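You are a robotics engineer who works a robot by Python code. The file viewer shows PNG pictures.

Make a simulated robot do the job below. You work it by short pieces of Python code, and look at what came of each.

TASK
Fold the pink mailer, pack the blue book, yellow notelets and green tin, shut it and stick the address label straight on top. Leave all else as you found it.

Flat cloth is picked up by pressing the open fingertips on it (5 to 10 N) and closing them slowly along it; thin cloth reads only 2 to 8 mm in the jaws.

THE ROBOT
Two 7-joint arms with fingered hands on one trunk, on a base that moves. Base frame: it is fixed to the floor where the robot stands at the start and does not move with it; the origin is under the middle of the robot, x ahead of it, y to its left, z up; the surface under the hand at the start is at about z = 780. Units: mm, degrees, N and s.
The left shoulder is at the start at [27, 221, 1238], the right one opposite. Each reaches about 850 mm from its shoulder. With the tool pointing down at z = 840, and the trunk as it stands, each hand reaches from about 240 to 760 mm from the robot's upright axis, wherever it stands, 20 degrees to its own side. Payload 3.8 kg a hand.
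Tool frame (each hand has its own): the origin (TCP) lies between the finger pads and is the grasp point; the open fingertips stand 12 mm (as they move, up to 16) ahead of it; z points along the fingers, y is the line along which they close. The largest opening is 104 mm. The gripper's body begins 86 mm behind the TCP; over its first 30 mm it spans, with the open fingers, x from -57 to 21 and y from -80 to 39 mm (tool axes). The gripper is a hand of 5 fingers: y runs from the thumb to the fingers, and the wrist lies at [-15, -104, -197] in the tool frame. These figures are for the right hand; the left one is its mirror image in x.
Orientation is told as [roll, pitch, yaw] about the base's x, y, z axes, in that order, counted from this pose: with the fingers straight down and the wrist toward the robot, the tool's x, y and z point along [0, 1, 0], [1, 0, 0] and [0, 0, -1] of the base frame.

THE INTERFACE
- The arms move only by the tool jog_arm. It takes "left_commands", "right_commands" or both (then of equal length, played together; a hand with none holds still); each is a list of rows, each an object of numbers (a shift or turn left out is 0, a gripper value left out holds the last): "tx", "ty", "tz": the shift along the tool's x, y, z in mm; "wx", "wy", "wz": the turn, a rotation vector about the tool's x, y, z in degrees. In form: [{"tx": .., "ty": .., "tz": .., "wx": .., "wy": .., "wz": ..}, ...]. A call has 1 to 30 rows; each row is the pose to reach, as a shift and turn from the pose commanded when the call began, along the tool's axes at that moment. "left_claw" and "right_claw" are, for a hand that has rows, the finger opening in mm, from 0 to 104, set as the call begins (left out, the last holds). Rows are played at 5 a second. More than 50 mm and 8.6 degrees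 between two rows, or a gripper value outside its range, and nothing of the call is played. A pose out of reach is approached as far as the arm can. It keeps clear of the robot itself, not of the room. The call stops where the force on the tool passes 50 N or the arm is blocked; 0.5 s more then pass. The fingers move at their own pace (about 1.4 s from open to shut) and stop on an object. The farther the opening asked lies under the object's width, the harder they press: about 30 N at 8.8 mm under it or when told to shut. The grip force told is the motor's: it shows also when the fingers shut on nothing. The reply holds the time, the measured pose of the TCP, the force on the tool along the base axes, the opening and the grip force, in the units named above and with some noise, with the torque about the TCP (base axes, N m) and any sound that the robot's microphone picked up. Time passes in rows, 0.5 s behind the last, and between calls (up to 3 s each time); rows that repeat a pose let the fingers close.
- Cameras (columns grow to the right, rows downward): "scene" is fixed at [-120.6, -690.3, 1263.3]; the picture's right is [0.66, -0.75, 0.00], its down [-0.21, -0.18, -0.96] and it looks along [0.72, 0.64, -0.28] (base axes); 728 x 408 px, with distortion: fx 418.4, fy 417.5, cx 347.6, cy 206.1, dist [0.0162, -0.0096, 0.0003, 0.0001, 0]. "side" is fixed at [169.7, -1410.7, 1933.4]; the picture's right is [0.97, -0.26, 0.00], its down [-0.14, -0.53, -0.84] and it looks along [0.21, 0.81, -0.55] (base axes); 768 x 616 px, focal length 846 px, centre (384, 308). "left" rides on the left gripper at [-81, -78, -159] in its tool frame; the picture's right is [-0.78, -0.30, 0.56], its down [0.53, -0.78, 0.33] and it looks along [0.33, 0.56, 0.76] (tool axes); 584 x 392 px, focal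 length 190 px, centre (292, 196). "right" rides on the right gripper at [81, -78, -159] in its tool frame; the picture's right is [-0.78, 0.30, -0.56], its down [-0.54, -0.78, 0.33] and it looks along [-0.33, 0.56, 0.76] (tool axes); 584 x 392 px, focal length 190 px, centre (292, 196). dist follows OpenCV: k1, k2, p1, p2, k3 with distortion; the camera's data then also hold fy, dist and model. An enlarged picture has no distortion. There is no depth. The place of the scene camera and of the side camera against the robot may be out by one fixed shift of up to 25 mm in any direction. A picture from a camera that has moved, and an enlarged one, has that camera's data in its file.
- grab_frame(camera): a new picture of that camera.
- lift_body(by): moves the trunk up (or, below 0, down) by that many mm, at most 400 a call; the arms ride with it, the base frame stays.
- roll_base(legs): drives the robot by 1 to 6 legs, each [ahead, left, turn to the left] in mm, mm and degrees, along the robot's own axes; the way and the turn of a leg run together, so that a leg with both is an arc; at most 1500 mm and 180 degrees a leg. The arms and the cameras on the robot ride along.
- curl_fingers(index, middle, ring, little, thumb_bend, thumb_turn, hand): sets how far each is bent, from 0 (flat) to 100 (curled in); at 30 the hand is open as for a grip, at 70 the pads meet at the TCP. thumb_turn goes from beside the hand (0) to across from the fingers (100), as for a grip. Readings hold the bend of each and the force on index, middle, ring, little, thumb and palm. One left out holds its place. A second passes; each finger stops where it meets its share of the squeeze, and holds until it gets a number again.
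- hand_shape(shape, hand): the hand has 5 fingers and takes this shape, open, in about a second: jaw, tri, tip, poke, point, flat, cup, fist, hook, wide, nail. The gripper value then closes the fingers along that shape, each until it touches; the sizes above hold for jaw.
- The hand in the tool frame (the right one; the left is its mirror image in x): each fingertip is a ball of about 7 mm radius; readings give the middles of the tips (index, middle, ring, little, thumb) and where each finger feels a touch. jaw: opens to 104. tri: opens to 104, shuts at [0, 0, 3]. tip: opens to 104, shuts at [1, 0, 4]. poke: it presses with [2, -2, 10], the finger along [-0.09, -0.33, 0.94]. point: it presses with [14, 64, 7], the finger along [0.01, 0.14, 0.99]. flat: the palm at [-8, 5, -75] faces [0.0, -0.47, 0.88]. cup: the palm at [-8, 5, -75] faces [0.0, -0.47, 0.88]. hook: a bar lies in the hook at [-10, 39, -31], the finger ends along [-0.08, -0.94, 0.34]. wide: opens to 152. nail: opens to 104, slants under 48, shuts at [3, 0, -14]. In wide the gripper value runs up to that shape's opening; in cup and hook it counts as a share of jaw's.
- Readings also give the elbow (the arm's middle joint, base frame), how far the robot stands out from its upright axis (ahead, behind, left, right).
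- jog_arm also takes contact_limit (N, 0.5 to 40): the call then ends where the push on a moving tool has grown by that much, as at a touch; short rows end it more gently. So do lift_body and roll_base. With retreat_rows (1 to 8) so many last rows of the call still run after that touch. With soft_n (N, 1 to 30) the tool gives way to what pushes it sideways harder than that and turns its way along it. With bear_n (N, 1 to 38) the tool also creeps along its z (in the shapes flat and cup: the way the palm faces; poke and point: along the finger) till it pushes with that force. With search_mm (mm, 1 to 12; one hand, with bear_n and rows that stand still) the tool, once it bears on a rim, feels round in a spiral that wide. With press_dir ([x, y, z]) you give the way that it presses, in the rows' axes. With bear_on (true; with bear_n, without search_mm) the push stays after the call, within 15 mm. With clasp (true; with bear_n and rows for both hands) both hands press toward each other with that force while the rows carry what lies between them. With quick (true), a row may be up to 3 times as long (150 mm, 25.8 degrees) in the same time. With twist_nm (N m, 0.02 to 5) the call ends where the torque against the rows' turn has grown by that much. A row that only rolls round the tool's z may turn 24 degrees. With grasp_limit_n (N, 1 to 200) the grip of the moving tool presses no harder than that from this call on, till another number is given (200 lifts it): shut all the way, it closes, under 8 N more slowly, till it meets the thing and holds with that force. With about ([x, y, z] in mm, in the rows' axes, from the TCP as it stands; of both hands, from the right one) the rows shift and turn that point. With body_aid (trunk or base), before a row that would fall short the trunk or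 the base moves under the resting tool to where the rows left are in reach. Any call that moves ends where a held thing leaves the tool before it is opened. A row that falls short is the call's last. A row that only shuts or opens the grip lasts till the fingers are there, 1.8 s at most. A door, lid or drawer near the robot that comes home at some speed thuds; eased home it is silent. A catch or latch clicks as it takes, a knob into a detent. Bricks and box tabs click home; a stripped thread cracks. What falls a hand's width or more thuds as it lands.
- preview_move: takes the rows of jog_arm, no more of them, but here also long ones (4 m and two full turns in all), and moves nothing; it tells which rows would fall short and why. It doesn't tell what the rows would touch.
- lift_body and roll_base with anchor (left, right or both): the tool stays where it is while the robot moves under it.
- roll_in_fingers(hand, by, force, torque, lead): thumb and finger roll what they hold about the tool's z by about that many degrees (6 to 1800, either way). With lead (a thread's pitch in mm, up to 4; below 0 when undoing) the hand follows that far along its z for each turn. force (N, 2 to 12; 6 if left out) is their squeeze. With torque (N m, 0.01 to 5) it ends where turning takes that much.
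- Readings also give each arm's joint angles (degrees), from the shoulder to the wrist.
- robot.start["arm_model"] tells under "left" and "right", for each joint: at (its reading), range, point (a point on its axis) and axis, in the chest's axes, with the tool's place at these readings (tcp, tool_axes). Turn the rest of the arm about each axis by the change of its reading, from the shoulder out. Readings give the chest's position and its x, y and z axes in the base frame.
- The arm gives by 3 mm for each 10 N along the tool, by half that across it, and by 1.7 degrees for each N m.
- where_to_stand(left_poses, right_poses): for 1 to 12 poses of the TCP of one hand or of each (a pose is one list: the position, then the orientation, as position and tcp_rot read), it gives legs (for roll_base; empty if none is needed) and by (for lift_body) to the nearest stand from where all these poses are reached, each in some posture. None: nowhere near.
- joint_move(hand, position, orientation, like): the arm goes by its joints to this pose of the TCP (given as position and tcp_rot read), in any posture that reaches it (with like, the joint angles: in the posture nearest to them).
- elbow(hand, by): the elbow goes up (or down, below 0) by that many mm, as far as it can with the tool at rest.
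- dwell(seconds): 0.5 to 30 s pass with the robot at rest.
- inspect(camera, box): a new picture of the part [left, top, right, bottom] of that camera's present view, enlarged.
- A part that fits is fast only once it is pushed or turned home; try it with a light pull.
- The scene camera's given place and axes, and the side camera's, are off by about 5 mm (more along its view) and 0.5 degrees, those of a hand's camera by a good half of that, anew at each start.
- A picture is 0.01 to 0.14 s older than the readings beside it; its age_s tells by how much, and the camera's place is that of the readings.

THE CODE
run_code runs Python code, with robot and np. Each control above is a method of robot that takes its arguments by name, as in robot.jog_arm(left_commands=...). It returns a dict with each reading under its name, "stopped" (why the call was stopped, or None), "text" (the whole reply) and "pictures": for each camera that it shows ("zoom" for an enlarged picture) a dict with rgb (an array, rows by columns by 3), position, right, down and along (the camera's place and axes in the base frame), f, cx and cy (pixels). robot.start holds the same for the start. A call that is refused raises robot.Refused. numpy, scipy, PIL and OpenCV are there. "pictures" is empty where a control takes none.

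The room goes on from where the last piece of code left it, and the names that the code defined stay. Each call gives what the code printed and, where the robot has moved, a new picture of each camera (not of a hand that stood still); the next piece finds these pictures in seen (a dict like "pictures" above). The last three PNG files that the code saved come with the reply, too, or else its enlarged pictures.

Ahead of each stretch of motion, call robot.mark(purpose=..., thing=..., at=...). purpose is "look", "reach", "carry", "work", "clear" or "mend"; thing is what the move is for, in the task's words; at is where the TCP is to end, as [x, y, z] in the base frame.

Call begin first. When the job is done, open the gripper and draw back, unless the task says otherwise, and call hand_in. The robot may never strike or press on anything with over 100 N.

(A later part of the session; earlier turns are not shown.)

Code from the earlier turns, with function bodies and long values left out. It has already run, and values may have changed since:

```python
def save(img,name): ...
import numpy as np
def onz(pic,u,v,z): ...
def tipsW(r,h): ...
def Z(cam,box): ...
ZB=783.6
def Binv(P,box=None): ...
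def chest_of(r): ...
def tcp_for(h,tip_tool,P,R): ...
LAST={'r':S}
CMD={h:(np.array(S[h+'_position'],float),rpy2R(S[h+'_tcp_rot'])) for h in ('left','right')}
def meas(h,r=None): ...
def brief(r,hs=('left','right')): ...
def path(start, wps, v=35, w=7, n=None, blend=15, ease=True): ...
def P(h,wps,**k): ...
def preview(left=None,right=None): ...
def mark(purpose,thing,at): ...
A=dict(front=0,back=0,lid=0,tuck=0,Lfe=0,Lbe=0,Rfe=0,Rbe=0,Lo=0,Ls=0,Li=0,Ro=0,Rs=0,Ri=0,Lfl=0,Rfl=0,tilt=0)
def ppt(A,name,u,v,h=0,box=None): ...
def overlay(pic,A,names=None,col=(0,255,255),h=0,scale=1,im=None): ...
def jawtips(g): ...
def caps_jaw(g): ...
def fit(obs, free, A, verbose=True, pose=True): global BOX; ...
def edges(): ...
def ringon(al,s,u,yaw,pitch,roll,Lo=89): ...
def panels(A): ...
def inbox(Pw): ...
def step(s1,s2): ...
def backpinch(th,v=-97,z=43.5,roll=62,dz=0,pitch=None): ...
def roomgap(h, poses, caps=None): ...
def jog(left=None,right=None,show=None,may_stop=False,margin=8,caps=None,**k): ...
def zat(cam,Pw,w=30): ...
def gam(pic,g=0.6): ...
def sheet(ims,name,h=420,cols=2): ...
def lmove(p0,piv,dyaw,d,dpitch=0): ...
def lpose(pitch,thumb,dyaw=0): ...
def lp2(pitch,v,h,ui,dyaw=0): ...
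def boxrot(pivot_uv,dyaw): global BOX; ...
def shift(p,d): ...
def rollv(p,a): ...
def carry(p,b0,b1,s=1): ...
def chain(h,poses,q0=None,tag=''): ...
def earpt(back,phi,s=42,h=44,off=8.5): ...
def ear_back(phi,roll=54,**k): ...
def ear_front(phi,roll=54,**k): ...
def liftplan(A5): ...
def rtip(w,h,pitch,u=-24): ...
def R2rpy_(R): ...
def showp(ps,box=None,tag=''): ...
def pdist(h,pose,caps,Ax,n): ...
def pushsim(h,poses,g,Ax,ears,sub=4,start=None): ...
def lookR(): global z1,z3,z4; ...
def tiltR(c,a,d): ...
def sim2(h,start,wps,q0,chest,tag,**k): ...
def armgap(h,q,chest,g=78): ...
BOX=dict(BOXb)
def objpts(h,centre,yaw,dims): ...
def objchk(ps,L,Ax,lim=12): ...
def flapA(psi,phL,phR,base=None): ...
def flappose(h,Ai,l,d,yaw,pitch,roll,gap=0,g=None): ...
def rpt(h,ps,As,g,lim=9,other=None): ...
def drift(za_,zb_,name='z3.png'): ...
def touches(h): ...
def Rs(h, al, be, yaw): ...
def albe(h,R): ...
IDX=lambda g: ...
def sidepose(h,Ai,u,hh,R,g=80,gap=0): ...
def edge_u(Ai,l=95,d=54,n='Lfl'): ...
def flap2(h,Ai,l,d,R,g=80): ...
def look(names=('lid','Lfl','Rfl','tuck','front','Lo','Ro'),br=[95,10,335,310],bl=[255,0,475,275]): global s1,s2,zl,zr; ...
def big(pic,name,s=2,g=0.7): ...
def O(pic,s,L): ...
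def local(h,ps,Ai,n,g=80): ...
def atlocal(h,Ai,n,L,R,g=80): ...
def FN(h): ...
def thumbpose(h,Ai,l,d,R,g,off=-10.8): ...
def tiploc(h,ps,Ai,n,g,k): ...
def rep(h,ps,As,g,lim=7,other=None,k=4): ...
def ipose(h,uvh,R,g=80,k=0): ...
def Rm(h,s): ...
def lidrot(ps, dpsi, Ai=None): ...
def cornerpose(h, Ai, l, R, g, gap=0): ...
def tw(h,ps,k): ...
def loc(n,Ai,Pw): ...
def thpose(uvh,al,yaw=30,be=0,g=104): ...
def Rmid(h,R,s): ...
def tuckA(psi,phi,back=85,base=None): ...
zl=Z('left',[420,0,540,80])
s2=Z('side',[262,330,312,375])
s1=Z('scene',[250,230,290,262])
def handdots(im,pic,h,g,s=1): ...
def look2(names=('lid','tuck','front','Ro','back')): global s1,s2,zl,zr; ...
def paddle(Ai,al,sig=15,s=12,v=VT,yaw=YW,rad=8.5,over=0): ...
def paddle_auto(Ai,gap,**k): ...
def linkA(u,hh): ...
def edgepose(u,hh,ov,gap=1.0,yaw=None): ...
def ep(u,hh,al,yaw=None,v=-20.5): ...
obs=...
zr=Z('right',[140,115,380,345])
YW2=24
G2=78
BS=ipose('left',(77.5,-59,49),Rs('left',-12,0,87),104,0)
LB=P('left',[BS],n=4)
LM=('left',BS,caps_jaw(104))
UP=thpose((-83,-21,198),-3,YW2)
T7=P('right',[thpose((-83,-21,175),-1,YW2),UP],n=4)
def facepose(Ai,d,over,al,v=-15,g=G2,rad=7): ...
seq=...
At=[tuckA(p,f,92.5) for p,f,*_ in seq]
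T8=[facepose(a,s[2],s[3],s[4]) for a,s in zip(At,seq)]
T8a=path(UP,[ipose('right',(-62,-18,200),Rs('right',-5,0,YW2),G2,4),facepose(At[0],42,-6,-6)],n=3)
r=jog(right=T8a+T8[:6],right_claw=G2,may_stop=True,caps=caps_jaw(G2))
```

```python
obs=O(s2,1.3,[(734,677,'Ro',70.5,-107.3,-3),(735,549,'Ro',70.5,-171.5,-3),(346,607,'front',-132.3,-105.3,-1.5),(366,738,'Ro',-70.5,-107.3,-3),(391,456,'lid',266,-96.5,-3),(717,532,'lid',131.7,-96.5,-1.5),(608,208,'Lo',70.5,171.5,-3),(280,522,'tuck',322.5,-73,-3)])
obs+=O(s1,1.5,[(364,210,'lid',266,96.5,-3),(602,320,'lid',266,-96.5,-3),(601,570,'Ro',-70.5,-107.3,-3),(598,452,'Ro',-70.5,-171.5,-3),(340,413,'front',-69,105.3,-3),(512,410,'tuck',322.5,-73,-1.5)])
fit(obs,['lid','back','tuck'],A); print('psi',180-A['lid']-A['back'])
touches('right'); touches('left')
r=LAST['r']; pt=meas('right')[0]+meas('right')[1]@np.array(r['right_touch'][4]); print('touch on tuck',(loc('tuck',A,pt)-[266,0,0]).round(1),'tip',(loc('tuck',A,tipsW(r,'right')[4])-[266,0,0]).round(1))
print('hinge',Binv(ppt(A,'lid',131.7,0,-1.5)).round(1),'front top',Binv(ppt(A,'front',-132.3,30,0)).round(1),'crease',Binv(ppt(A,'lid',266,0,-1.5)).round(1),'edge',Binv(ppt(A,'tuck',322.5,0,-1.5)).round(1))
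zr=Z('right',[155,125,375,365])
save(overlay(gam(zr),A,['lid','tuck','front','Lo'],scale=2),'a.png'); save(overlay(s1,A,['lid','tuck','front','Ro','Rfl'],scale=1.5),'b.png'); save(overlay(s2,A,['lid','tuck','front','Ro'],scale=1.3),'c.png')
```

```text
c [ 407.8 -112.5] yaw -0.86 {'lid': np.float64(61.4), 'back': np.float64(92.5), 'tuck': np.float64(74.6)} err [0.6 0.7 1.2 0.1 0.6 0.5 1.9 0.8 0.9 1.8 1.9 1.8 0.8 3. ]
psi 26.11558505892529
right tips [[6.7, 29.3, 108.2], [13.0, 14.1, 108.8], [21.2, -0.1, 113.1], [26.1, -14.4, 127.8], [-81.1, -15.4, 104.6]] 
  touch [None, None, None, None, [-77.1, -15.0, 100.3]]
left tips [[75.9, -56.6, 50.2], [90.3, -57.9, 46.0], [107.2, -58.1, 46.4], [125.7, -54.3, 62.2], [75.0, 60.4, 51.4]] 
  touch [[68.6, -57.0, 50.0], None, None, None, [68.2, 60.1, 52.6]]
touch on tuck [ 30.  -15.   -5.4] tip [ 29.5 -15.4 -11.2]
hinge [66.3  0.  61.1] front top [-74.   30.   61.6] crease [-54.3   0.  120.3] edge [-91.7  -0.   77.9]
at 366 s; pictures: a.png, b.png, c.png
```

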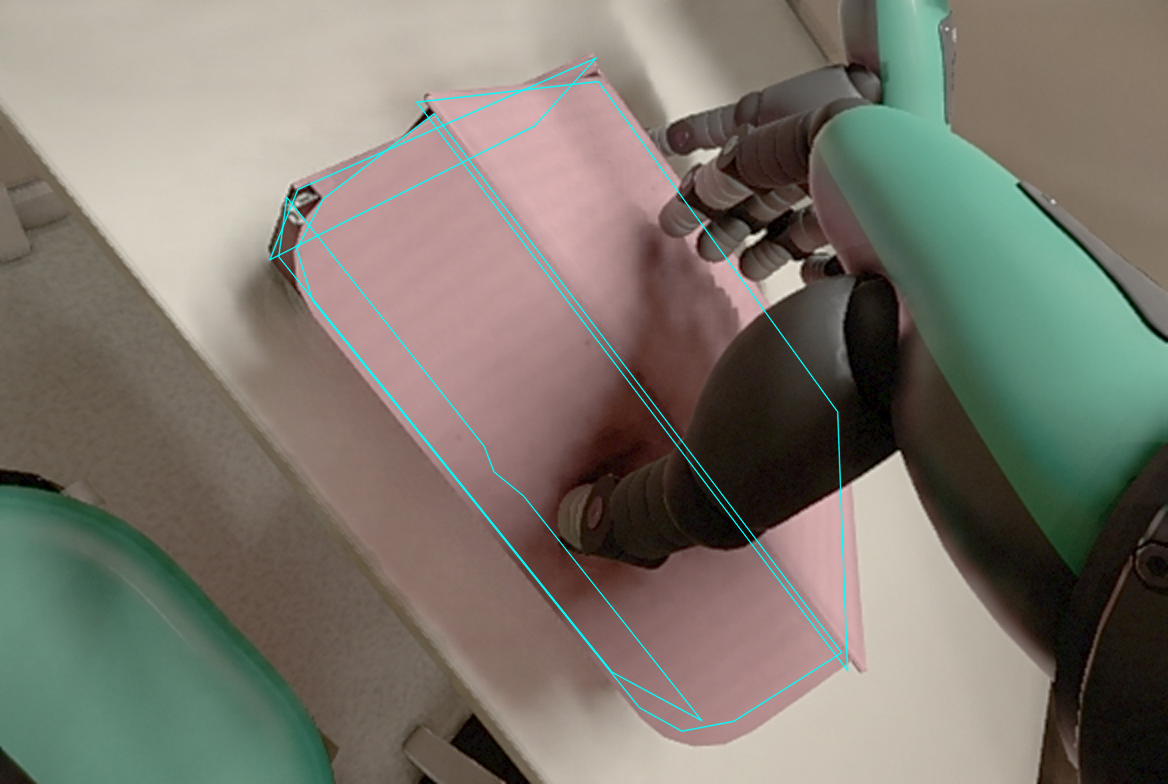

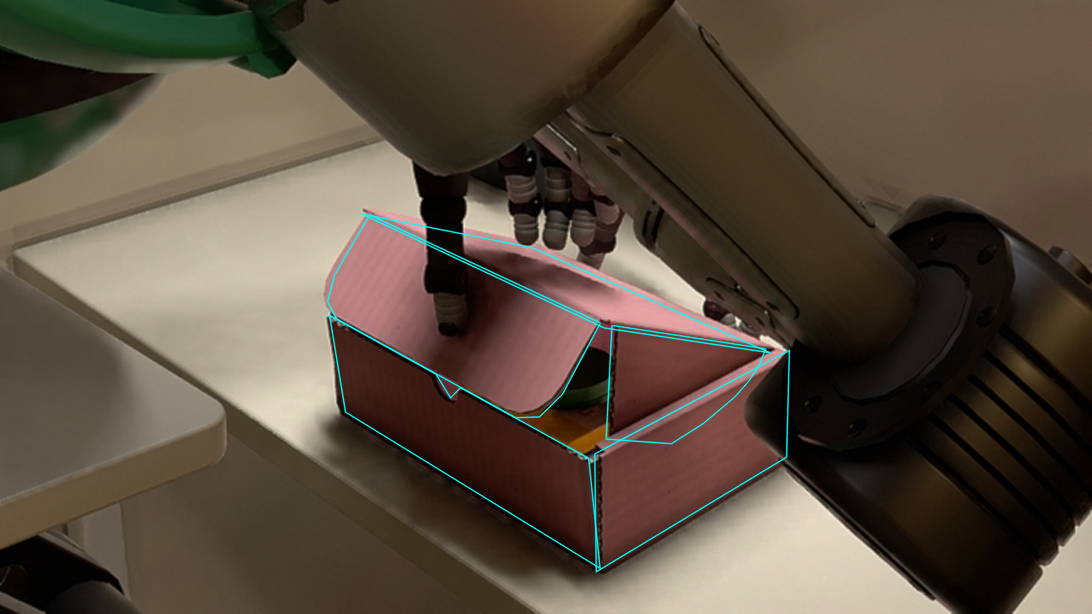

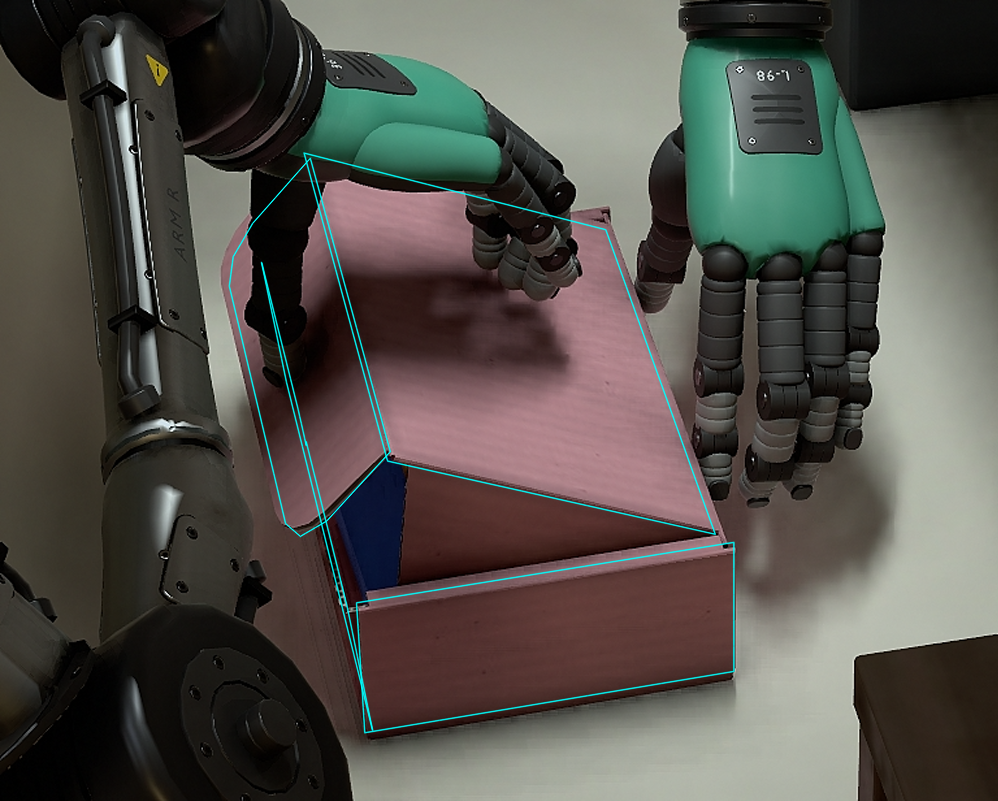

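```python
YW2+=-1.5-BOX['yaw']
t0=Binv(CMD['right'][0]+CMD['right'][1]@jawtips(G2)[4]); print(t0.round(1),albe('right',CMD['right'][1]))
def thp(du,dh,al): return ipose('right',t0+[du,0,dh],Rs('right',al,0,YW2),G2,4)
T9=[thp(3,0.3,4.5),thp(8,0.6,5.2),thp(13,0.6,5.8),thp(16,0.4,6)]
r=jog(right=T9,may_stop=True,caps=caps_jaw(G2)); brief(r); touches('right'); touches('left'); print(r.get('right_touch'),r['right_fingertips'])
A.update(tuckA(28,98,92.5)); look2(('lid','tuck','front','Ro'))
```

```text
[-75.2 -14.5 104. ] (np.float64(4.0), np.float64(-0.0))
t 367.4 stopped: None
  right p [388.5, -104.9, 894.1] uvh [-19.4   7.3 110.5] rot [-2.4, -4.9, 22.8] F [-6.5, -1.9, 1.9] gap 78.0 grip 0.0 ff [0.0, 0.0, 0.1, 0.0, 6.4, 0.0] q [40, 24, -74, 123, 6, -86, 58]
  | right joints allow a turn about the tool's z of: [60.0, -240.0]
  | stops so far: 2
t 367.4 stopped: None
  left p [485.9, -114.9, 836.3] uvh [78.1 -1.2 52.7] rot [-11.8, 0.8, -88.5] F [6.1, 0.3, -1.0] gap 98.1 grip 0.0 ff [2.8, 0.0, 0.0, 0.1, 3.1, 0.0] q [39, 18, -38, 75, 71, -86, -55]
  right p [388.5, -104.9, 894.1] uvh [-19.4   7.3 110.5] rot [-2.4, -4.9, 22.8] F [-6.5, -1.9, 1.9] gap 78.0 grip 0.0 ff [0.0, 0.0, 0.1, 0.0, 6.4, 0.0] q [40, 24, -74, 123, 6, -86, 58]
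  | right joints allow a turn about the tool's z of: [60.0, -240.0]
  | stops so far: 2
right tips [[20.7, 30.8, 110.2], [27.0, 15.7, 111.0], [35.0, 1.5, 115.5], [39.5, -12.9, 130.4], [-61.8, -12.0, 103.5]] 
  touch [None, None, None, None, [-57.1, -11.4, 101.7]]
left tips [[74.1, -61.3, 50.4], [90.1, -59.7, 45.6], [106.9, -59.9, 46.0], [125.4, -56.2, 61.9], [76.8, 57.9, 51.9]] 
  touch [[68.9, -60.6, 50.2], None, None, None, [70.6, 57.1, 52.2]]
[None, None, None, None, [-1.8, -42.6, 5.3]] [[5.6, 46.0, 4.0], [-10.8, 45.7, 3.9], [-27.2, 47.8, 0.2], [-42.8, 47.4, -14.1], [-0.6, -47.0, 3.0]]
at 370 s; pictures: scene, right, left, side, a.png, b.png, c.png
```

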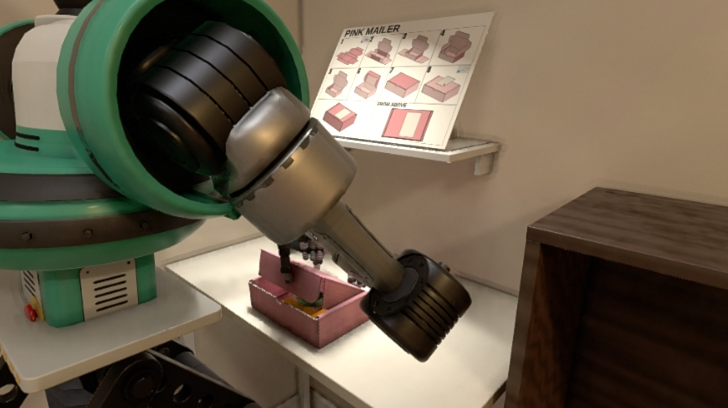

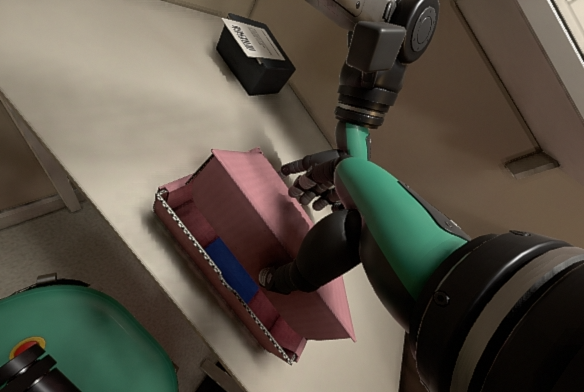

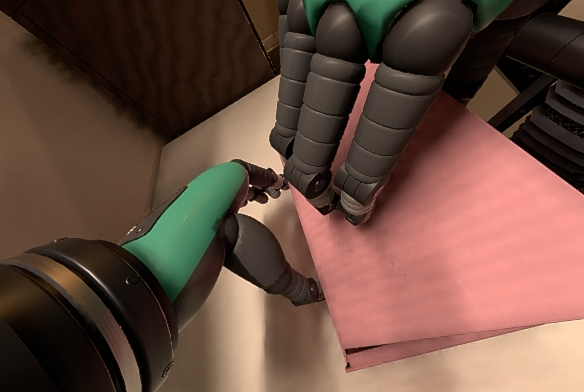

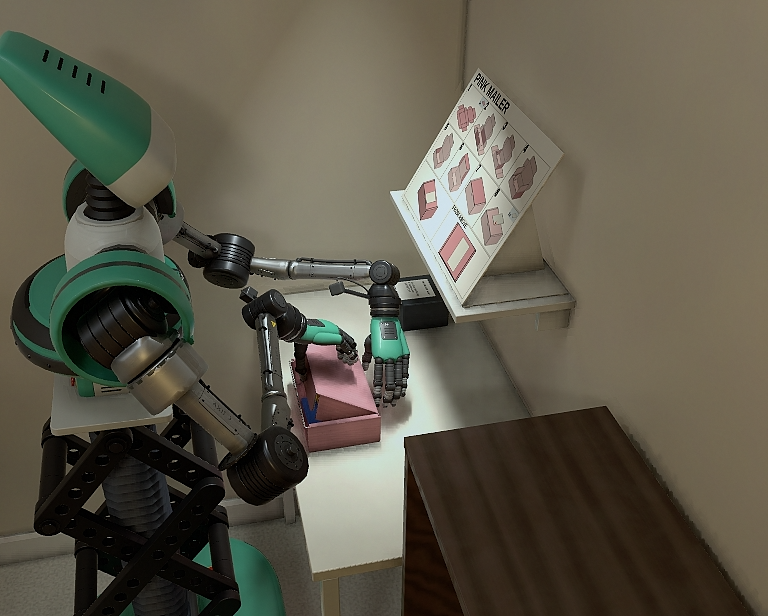

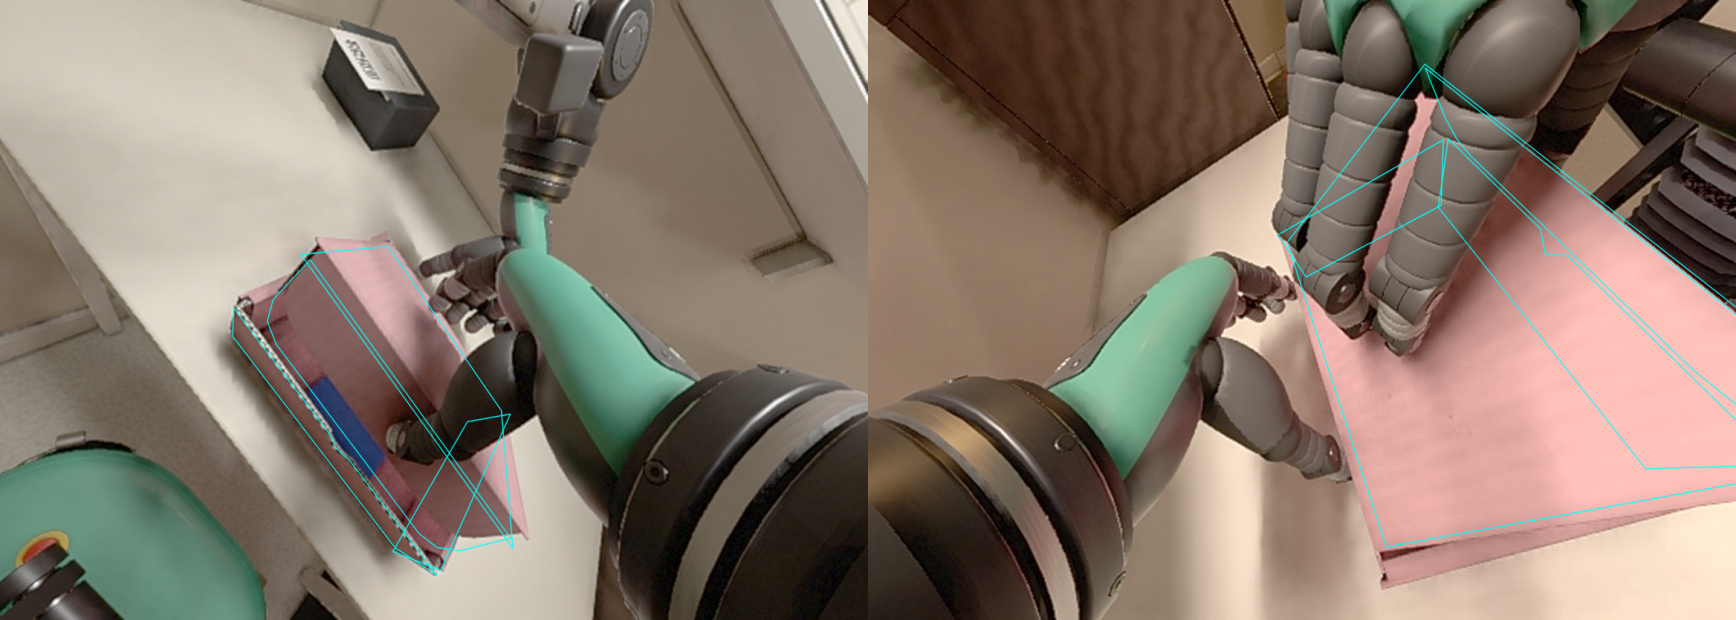

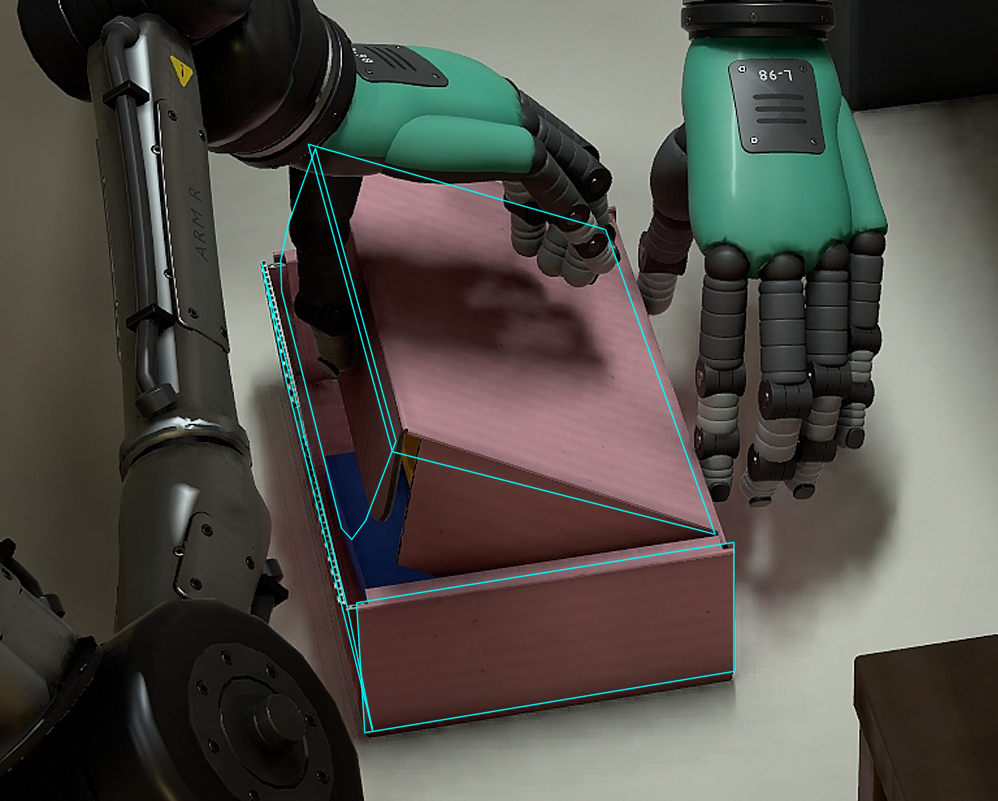

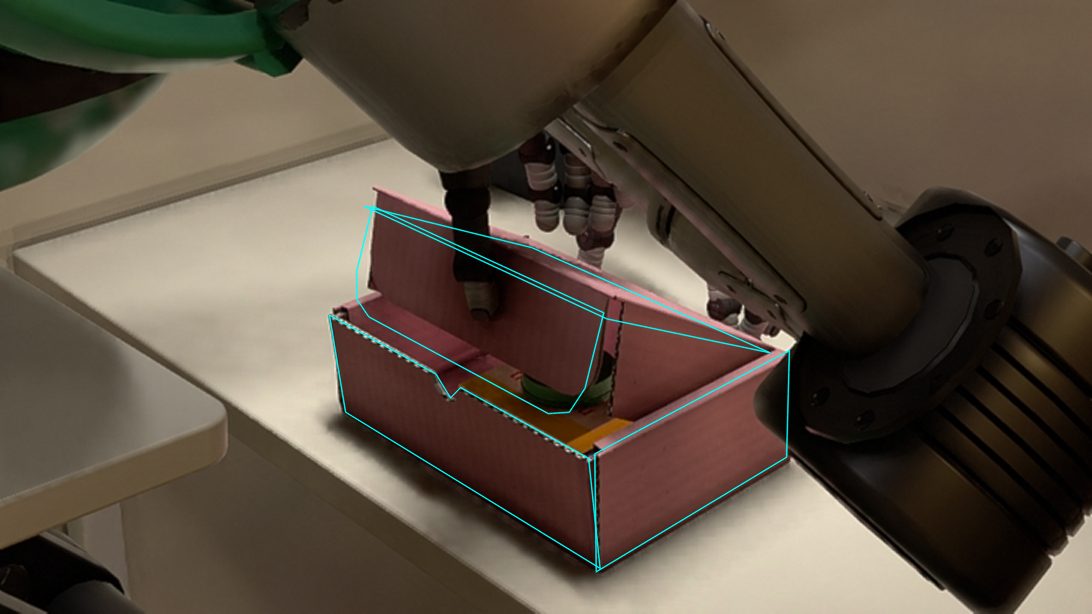

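```python
t0=Binv(CMD['right'][0]+CMD['right'][1]@jawtips(G2)[4]); print(t0.round(1))
T10=[thp(-1.5,-4,6.5),thp(-4.3,-11.5,8),thp(-7.2,-19,9.5),thp(-10,-26,11),thp(-11.5,-29.5,11.8)]
At=[tuckA(p,f,92.5) for p,f in [(31,110),(27.5,109),(24,106),(21,103.5),(19.5,102)]]
rep('right',T10,At,G2,8,other=[('left',CMD['left'],caps_jaw(104))]*5)
mark('work','pink mailer (tuck flap)',T10[-1][0])
r=jog(right=T10,may_stop=True,caps=caps_jaw(G2)); brief(r); touches('right'); touches('left'); print(r.get('right_touch'),r['right_fingertips'])
A.update(At[-1]); look2(('lid','tuck','front','Ro'))
```

```text
[-61.  -11.2 102.8]
0 th [-63. -11.  99.] ix [ 20.  31. 107.] {'thumbtip|tuck': -2.4, 'thumb1|tuck': 0.7, 'thumb1|lid': 3.5, 'indextip|lid': 7.2}
1 th [-65. -11.  91.] ix [ 17.  31. 102.] {'thumbtip|tuck': -2.2, 'thumb1|tuck': 0.6, 'thumb1|lid': 3.1, 'indextip|lid': 4.8}
2 th [-68. -11.  84.] ix [14. 32. 97.] {'thumbtip|tuck': -2.6, 'thumb1|tuck': 0.5, 'indextip|lid': 2.4, 'thumb1|lid': 3.3, 'middletip|lid': 5.9}
3 th [-71. -11.  77.] ix [10. 32. 92.] {'thumbtip|tuck': -2.2, 'indextip|lid': -0.1, 'thumb1|tuck': 1.3, 'middletip|lid': 3.3, 'thumb1|lid': 4.3, 'thumbtip|front': 7.2}
4 th [-73. -11.  73.] ix [ 9. 32. 89.] {'thumbtip|tuck': -2.0, 'indextip|lid': -1.2, 'thumb1|tuck': 1.8, 'middletip|lid': 2.1, 'thumbtip|front': 3.5, 'thumb1|lid': 5.1}
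t 372.3 stopped: None
  right p [378.9, -105.9, 871.7] uvh [-29.    6.2  88.1] rot [-4.3, -11.5, 23.4] F [-1.9, -0.2, 4.6] gap 78.5 grip 0.1 ff [4.1, 0.0, 0.0, 0.0, 2.5, 0.0] q [36, 26, -80, 123, -8, -82, 62]
  | right joints allow a turn about the tool's z of: [70.0, -250.0]
  | stops so far: 2
t 372.3 stopped: None
  left p [486.7, -113.8, 838.0] uvh [78.9 -0.1 54.4] rot [-11.9, 0.8, -88.6] F [3.8, 0.7, -0.4] gap 93.1 grip 0.0 ff [1.6, 0.0, 0.0, 0.0, 2.5, 0.0] q [39, 18, -38, 75, 71, -86, -55]
  right p [378.9, -105.9, 871.7] uvh [-29.    6.2  88.1] rot [-4.3, -11.5, 23.4] F [-1.9, -0.2, 4.6] gap 78.5 grip 0.1 ff [4.1, 0.0, 0.0, 0.0, 2.5, 0.0] q [36, 26, -80, 123, -8, -82, 62]
  | right joints allow a turn about the tool's z of: [70.0, -250.0]
  | stops so far: 2
right tips [[13.4, 30.0, 93.3], [16.9, 14.7, 94.2], [24.5, 0.5, 99.4], [27.3, -14.1, 114.5], [-69.5, -12.3, 76.1]] 
  touch [[11.2, 30.3, 88.6], None, None, None, [-64.3, -11.9, 75.6]]
left tips [[74.2, -58.2, 51.5], [90.7, -58.6, 47.3], [107.6, -58.8, 47.7], [126.1, -55.2, 63.5], [76.7, 56.9, 53.5]] 
  touch [[69.5, -58.5, 52.1], None, None, None, [69.9, 56.4, 54.7]]
[[6.1, 45.7, 8.4], None, None, None, [-1.7, -41.3, 4.5]] [[4.6, 48.5, 4.2], [-10.8, 45.7, 3.9], [-27.2, 47.8, 0.2], [-42.8, 47.4, -14.1], [0.0, -46.0, 2.9]]
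at 375 s; pictures: scene, right, side, a.png, b.png, c.png
```

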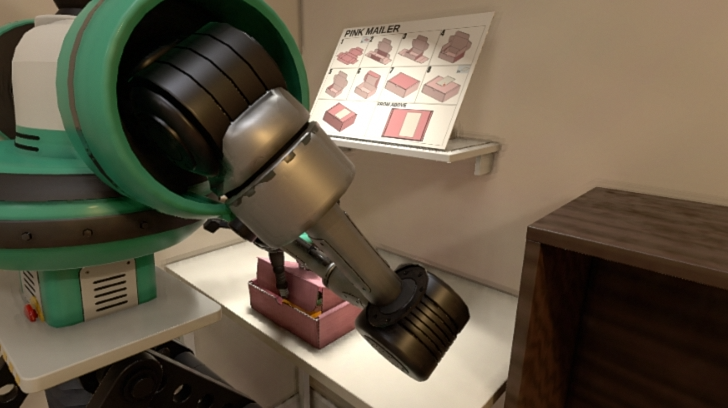

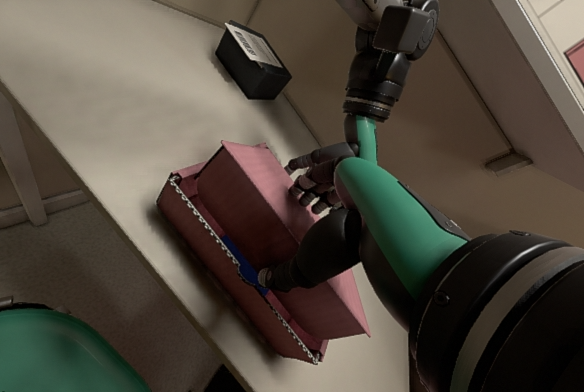

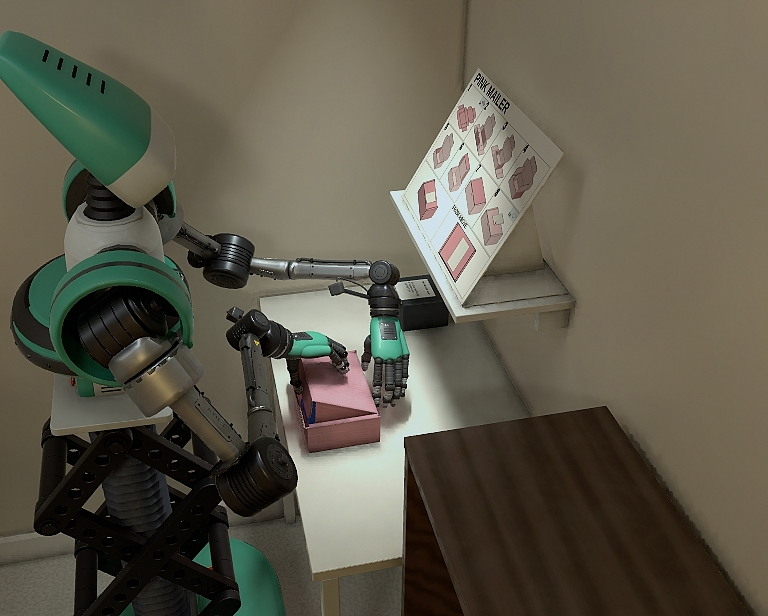

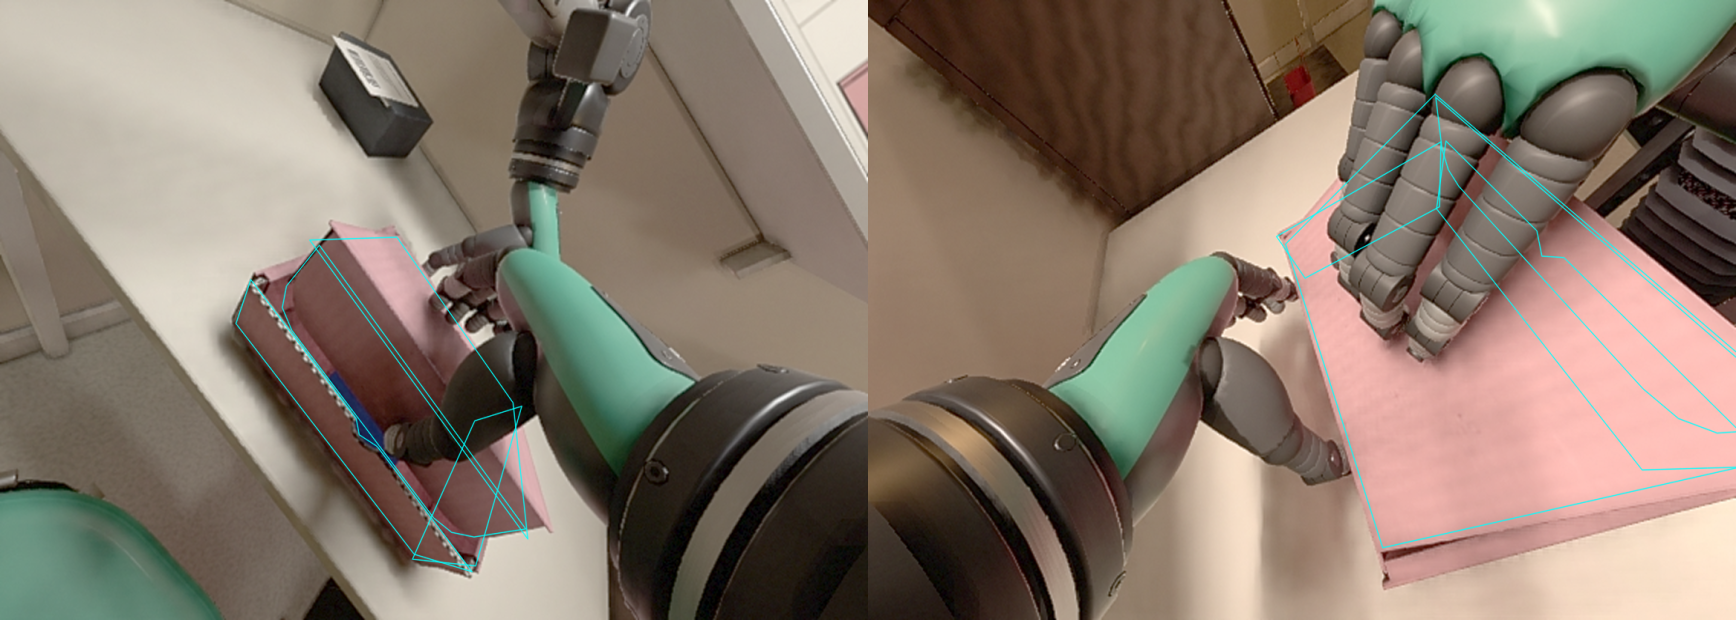

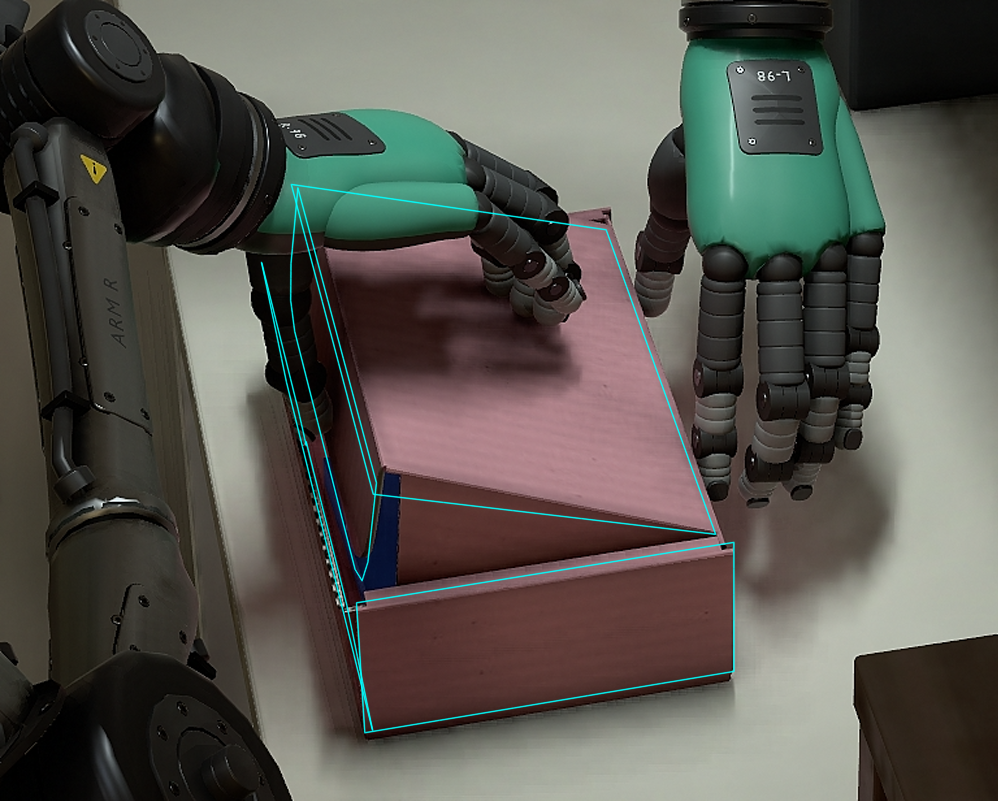

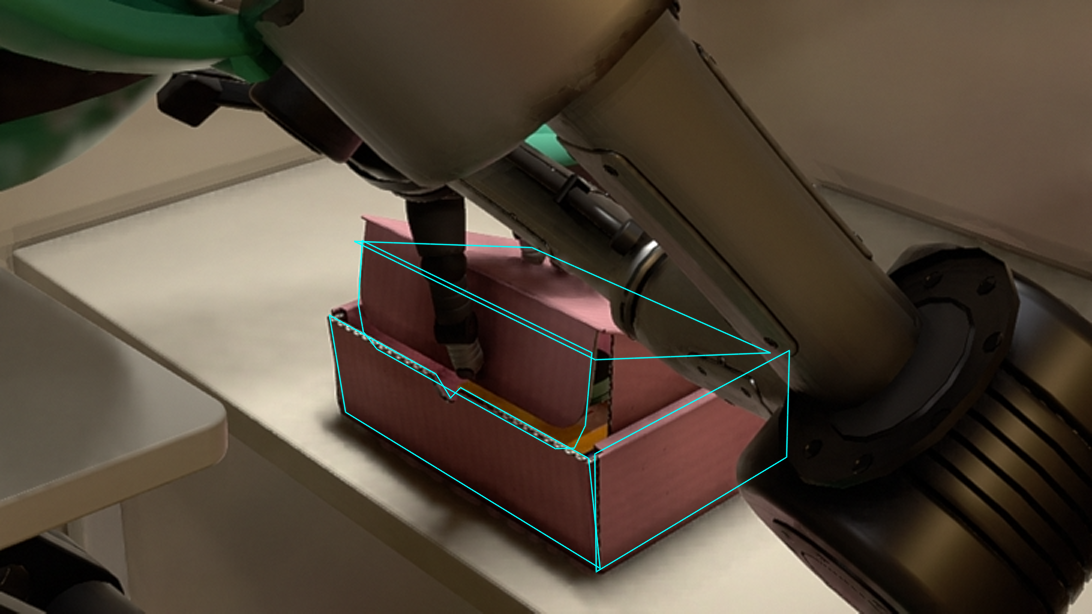

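```python
i0=Binv(CMD['right'][0]+CMD['right'][1]@jawtips(G2)[0]); print(i0.round(1))
def ixp(u,hh,al): return ipose('right',(u,i0[1],hh),Rs('right',al,0,YW2),G2,0)
T11=[ixp(8,86,9.3),ixp(6.5,81.5,5.8),ixp(5,77,2.3),ixp(3.5,72.5,-1),ixp(2.5,68.5,-3.8),ixp(2,66,-5.5)]
At=[tuckA(p,f,92.5) for p,f in [(22,104),(18,99),(13,94),(9,91),(5,89),(2,87)]]
rep('right',T11,At,G2,8)
mark('work','pink mailer (lid)',T11[-1][0])
r=jog(right=T11,may_stop=True,caps=caps_jaw(G2)); brief(r); touches('right'); touches('left'); print(r.get('right_touch'),r['right_fingertips'])
A.update(At[-1]); look2(('lid','front','Ro'))
```

```text
[11.  30.3 91.5]
0 th [-74. -12.  74.] ix [ 8. 30. 86.] {'indextip|lid': -7.0, 'middletip|lid': -4.0, 'thumbtip|tuck': 0.4, 'index2|lid': 1.7, 'thumb1|tuck': 3.4, 'ringtip|lid': 3.5}
1 th [-76. -12.  74.] ix [ 7. 30. 82.] {'indextip|lid': -7.0, 'middletip|lid': -5.1, 'thumbtip|tuck': 0.2, 'ringtip|lid': 1.7, 'index2|lid': 2.0, 'thumb1|tuck': 2.3}
2 th [-78. -12.  75.] ix [ 5. 30. 77.] {'indextip|lid': -6.8, 'middletip|lid': -5.3, 'ringtip|lid': 0.7, 'thumbtip|tuck': 0.8, 'thumb1|tuck': 2.0, 'index2|lid': 3.2}
3 th [-79. -12.  75.] ix [ 4. 30. 72.] {'indextip|lid': -7.0, 'middletip|lid': -6.5, 'ringtip|lid': -1.2, 'thumbtip|tuck': 2.2, 'index2|lid': 3.1, 'middle2|lid': 4.2}
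4 th [-80. -12.  75.] ix [ 3. 30. 68.] {'middletip|lid': -6.9, 'indextip|lid': -6.7, 'ringtip|lid': -2.4, 'thumbtip|tuck': 3.1, 'middle2|lid': 3.5, 'index2|lid': 3.5}
5 th [-80. -12.  75.] ix [ 2. 30. 66.] {'middletip|lid': -6.6, 'indextip|lid': -5.9, 'ringtip|lid': -2.8, 'middle2|lid': 3.6, 'index2|lid': 4.3, 'thumbtip|front': 5.8}
t 377.5 stopped: stopped in row 6 (right hand): the held thing left the tool; the commanded pose is now the measured one
  right p [371.9, -105.7, 860.8] uvh [-36.    6.3  77.2] rot [0.9, 2.8, 22.4] F [0.5, 0.2, 0.0] gap 79.6 grip 0.0 ff [0.0, 0.0, 0.0, 0.0, 0.1, 0.0] q [38, 24, -74, 119, 12, -84, 58]
  | right joints allow a turn about the tool's z of: [60.0, -230.0]
  | stops so far: 2
  | stopped in row 6 (right hand): the held thing left the tool; the commanded pose is now the measured one
t 377.5 stopped: stopped in row 6 (right hand): the held thing left the tool; the commanded pose is now the measured one
  left p [485.3, -113.9, 837.2] uvh [77.5 -0.2 53.6] rot [-12.0, 0.7, -88.6] F [0.8, 0.6, -0.2] gap 93.0 grip 0.1 ff [0.0, 0.1, 0.0, 0.0, 0.5, 0.0] q [39, 18, -38, 76, 71, -86, -55]
  right p [371.9, -105.7, 860.8] uvh [-36.    6.3  77.2] rot [0.9, 2.8, 22.4] F [0.5, 0.2, 0.0] gap 79.6 grip 0.0 ff [0.0, 0.0, 0.0, 0.0, 0.1, 0.0] q [38, 24, -74, 119, 12, -84, 58]
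  | right joints allow a turn about the tool's z of: [60.0, -230.0]
  | stops so far: 2
  | stopped in row 6 (right hand): the held thing left the tool; the commanded pose is now the measured one
right tips [[5.1, 29.6, 71.2], [10.0, 14.4, 70.9], [18.6, 0.1, 74.2], [25.1, -14.3, 88.3], [-78.4, -11.9, 76.6]] 
  touch []
left tips [[74.0, -59.8, 52.7], [89.3, -58.7, 46.6], [106.2, -59.0, 47.0], [124.8, -55.3, 62.8], [72.5, 56.6, 53.9]] 
  touch [None, None, None, None, [65.0, 54.8, 53.4]]
None [[5.1, 47.2, 3.8], [-10.8, 45.7, 3.9], [-27.2, 47.8, 0.2], [-42.8, 47.4, -14.1], [0.0, -46.0, 2.9]]
at 378 s; pictures: scene, right, left, side, a.png, b.png, c.png
```

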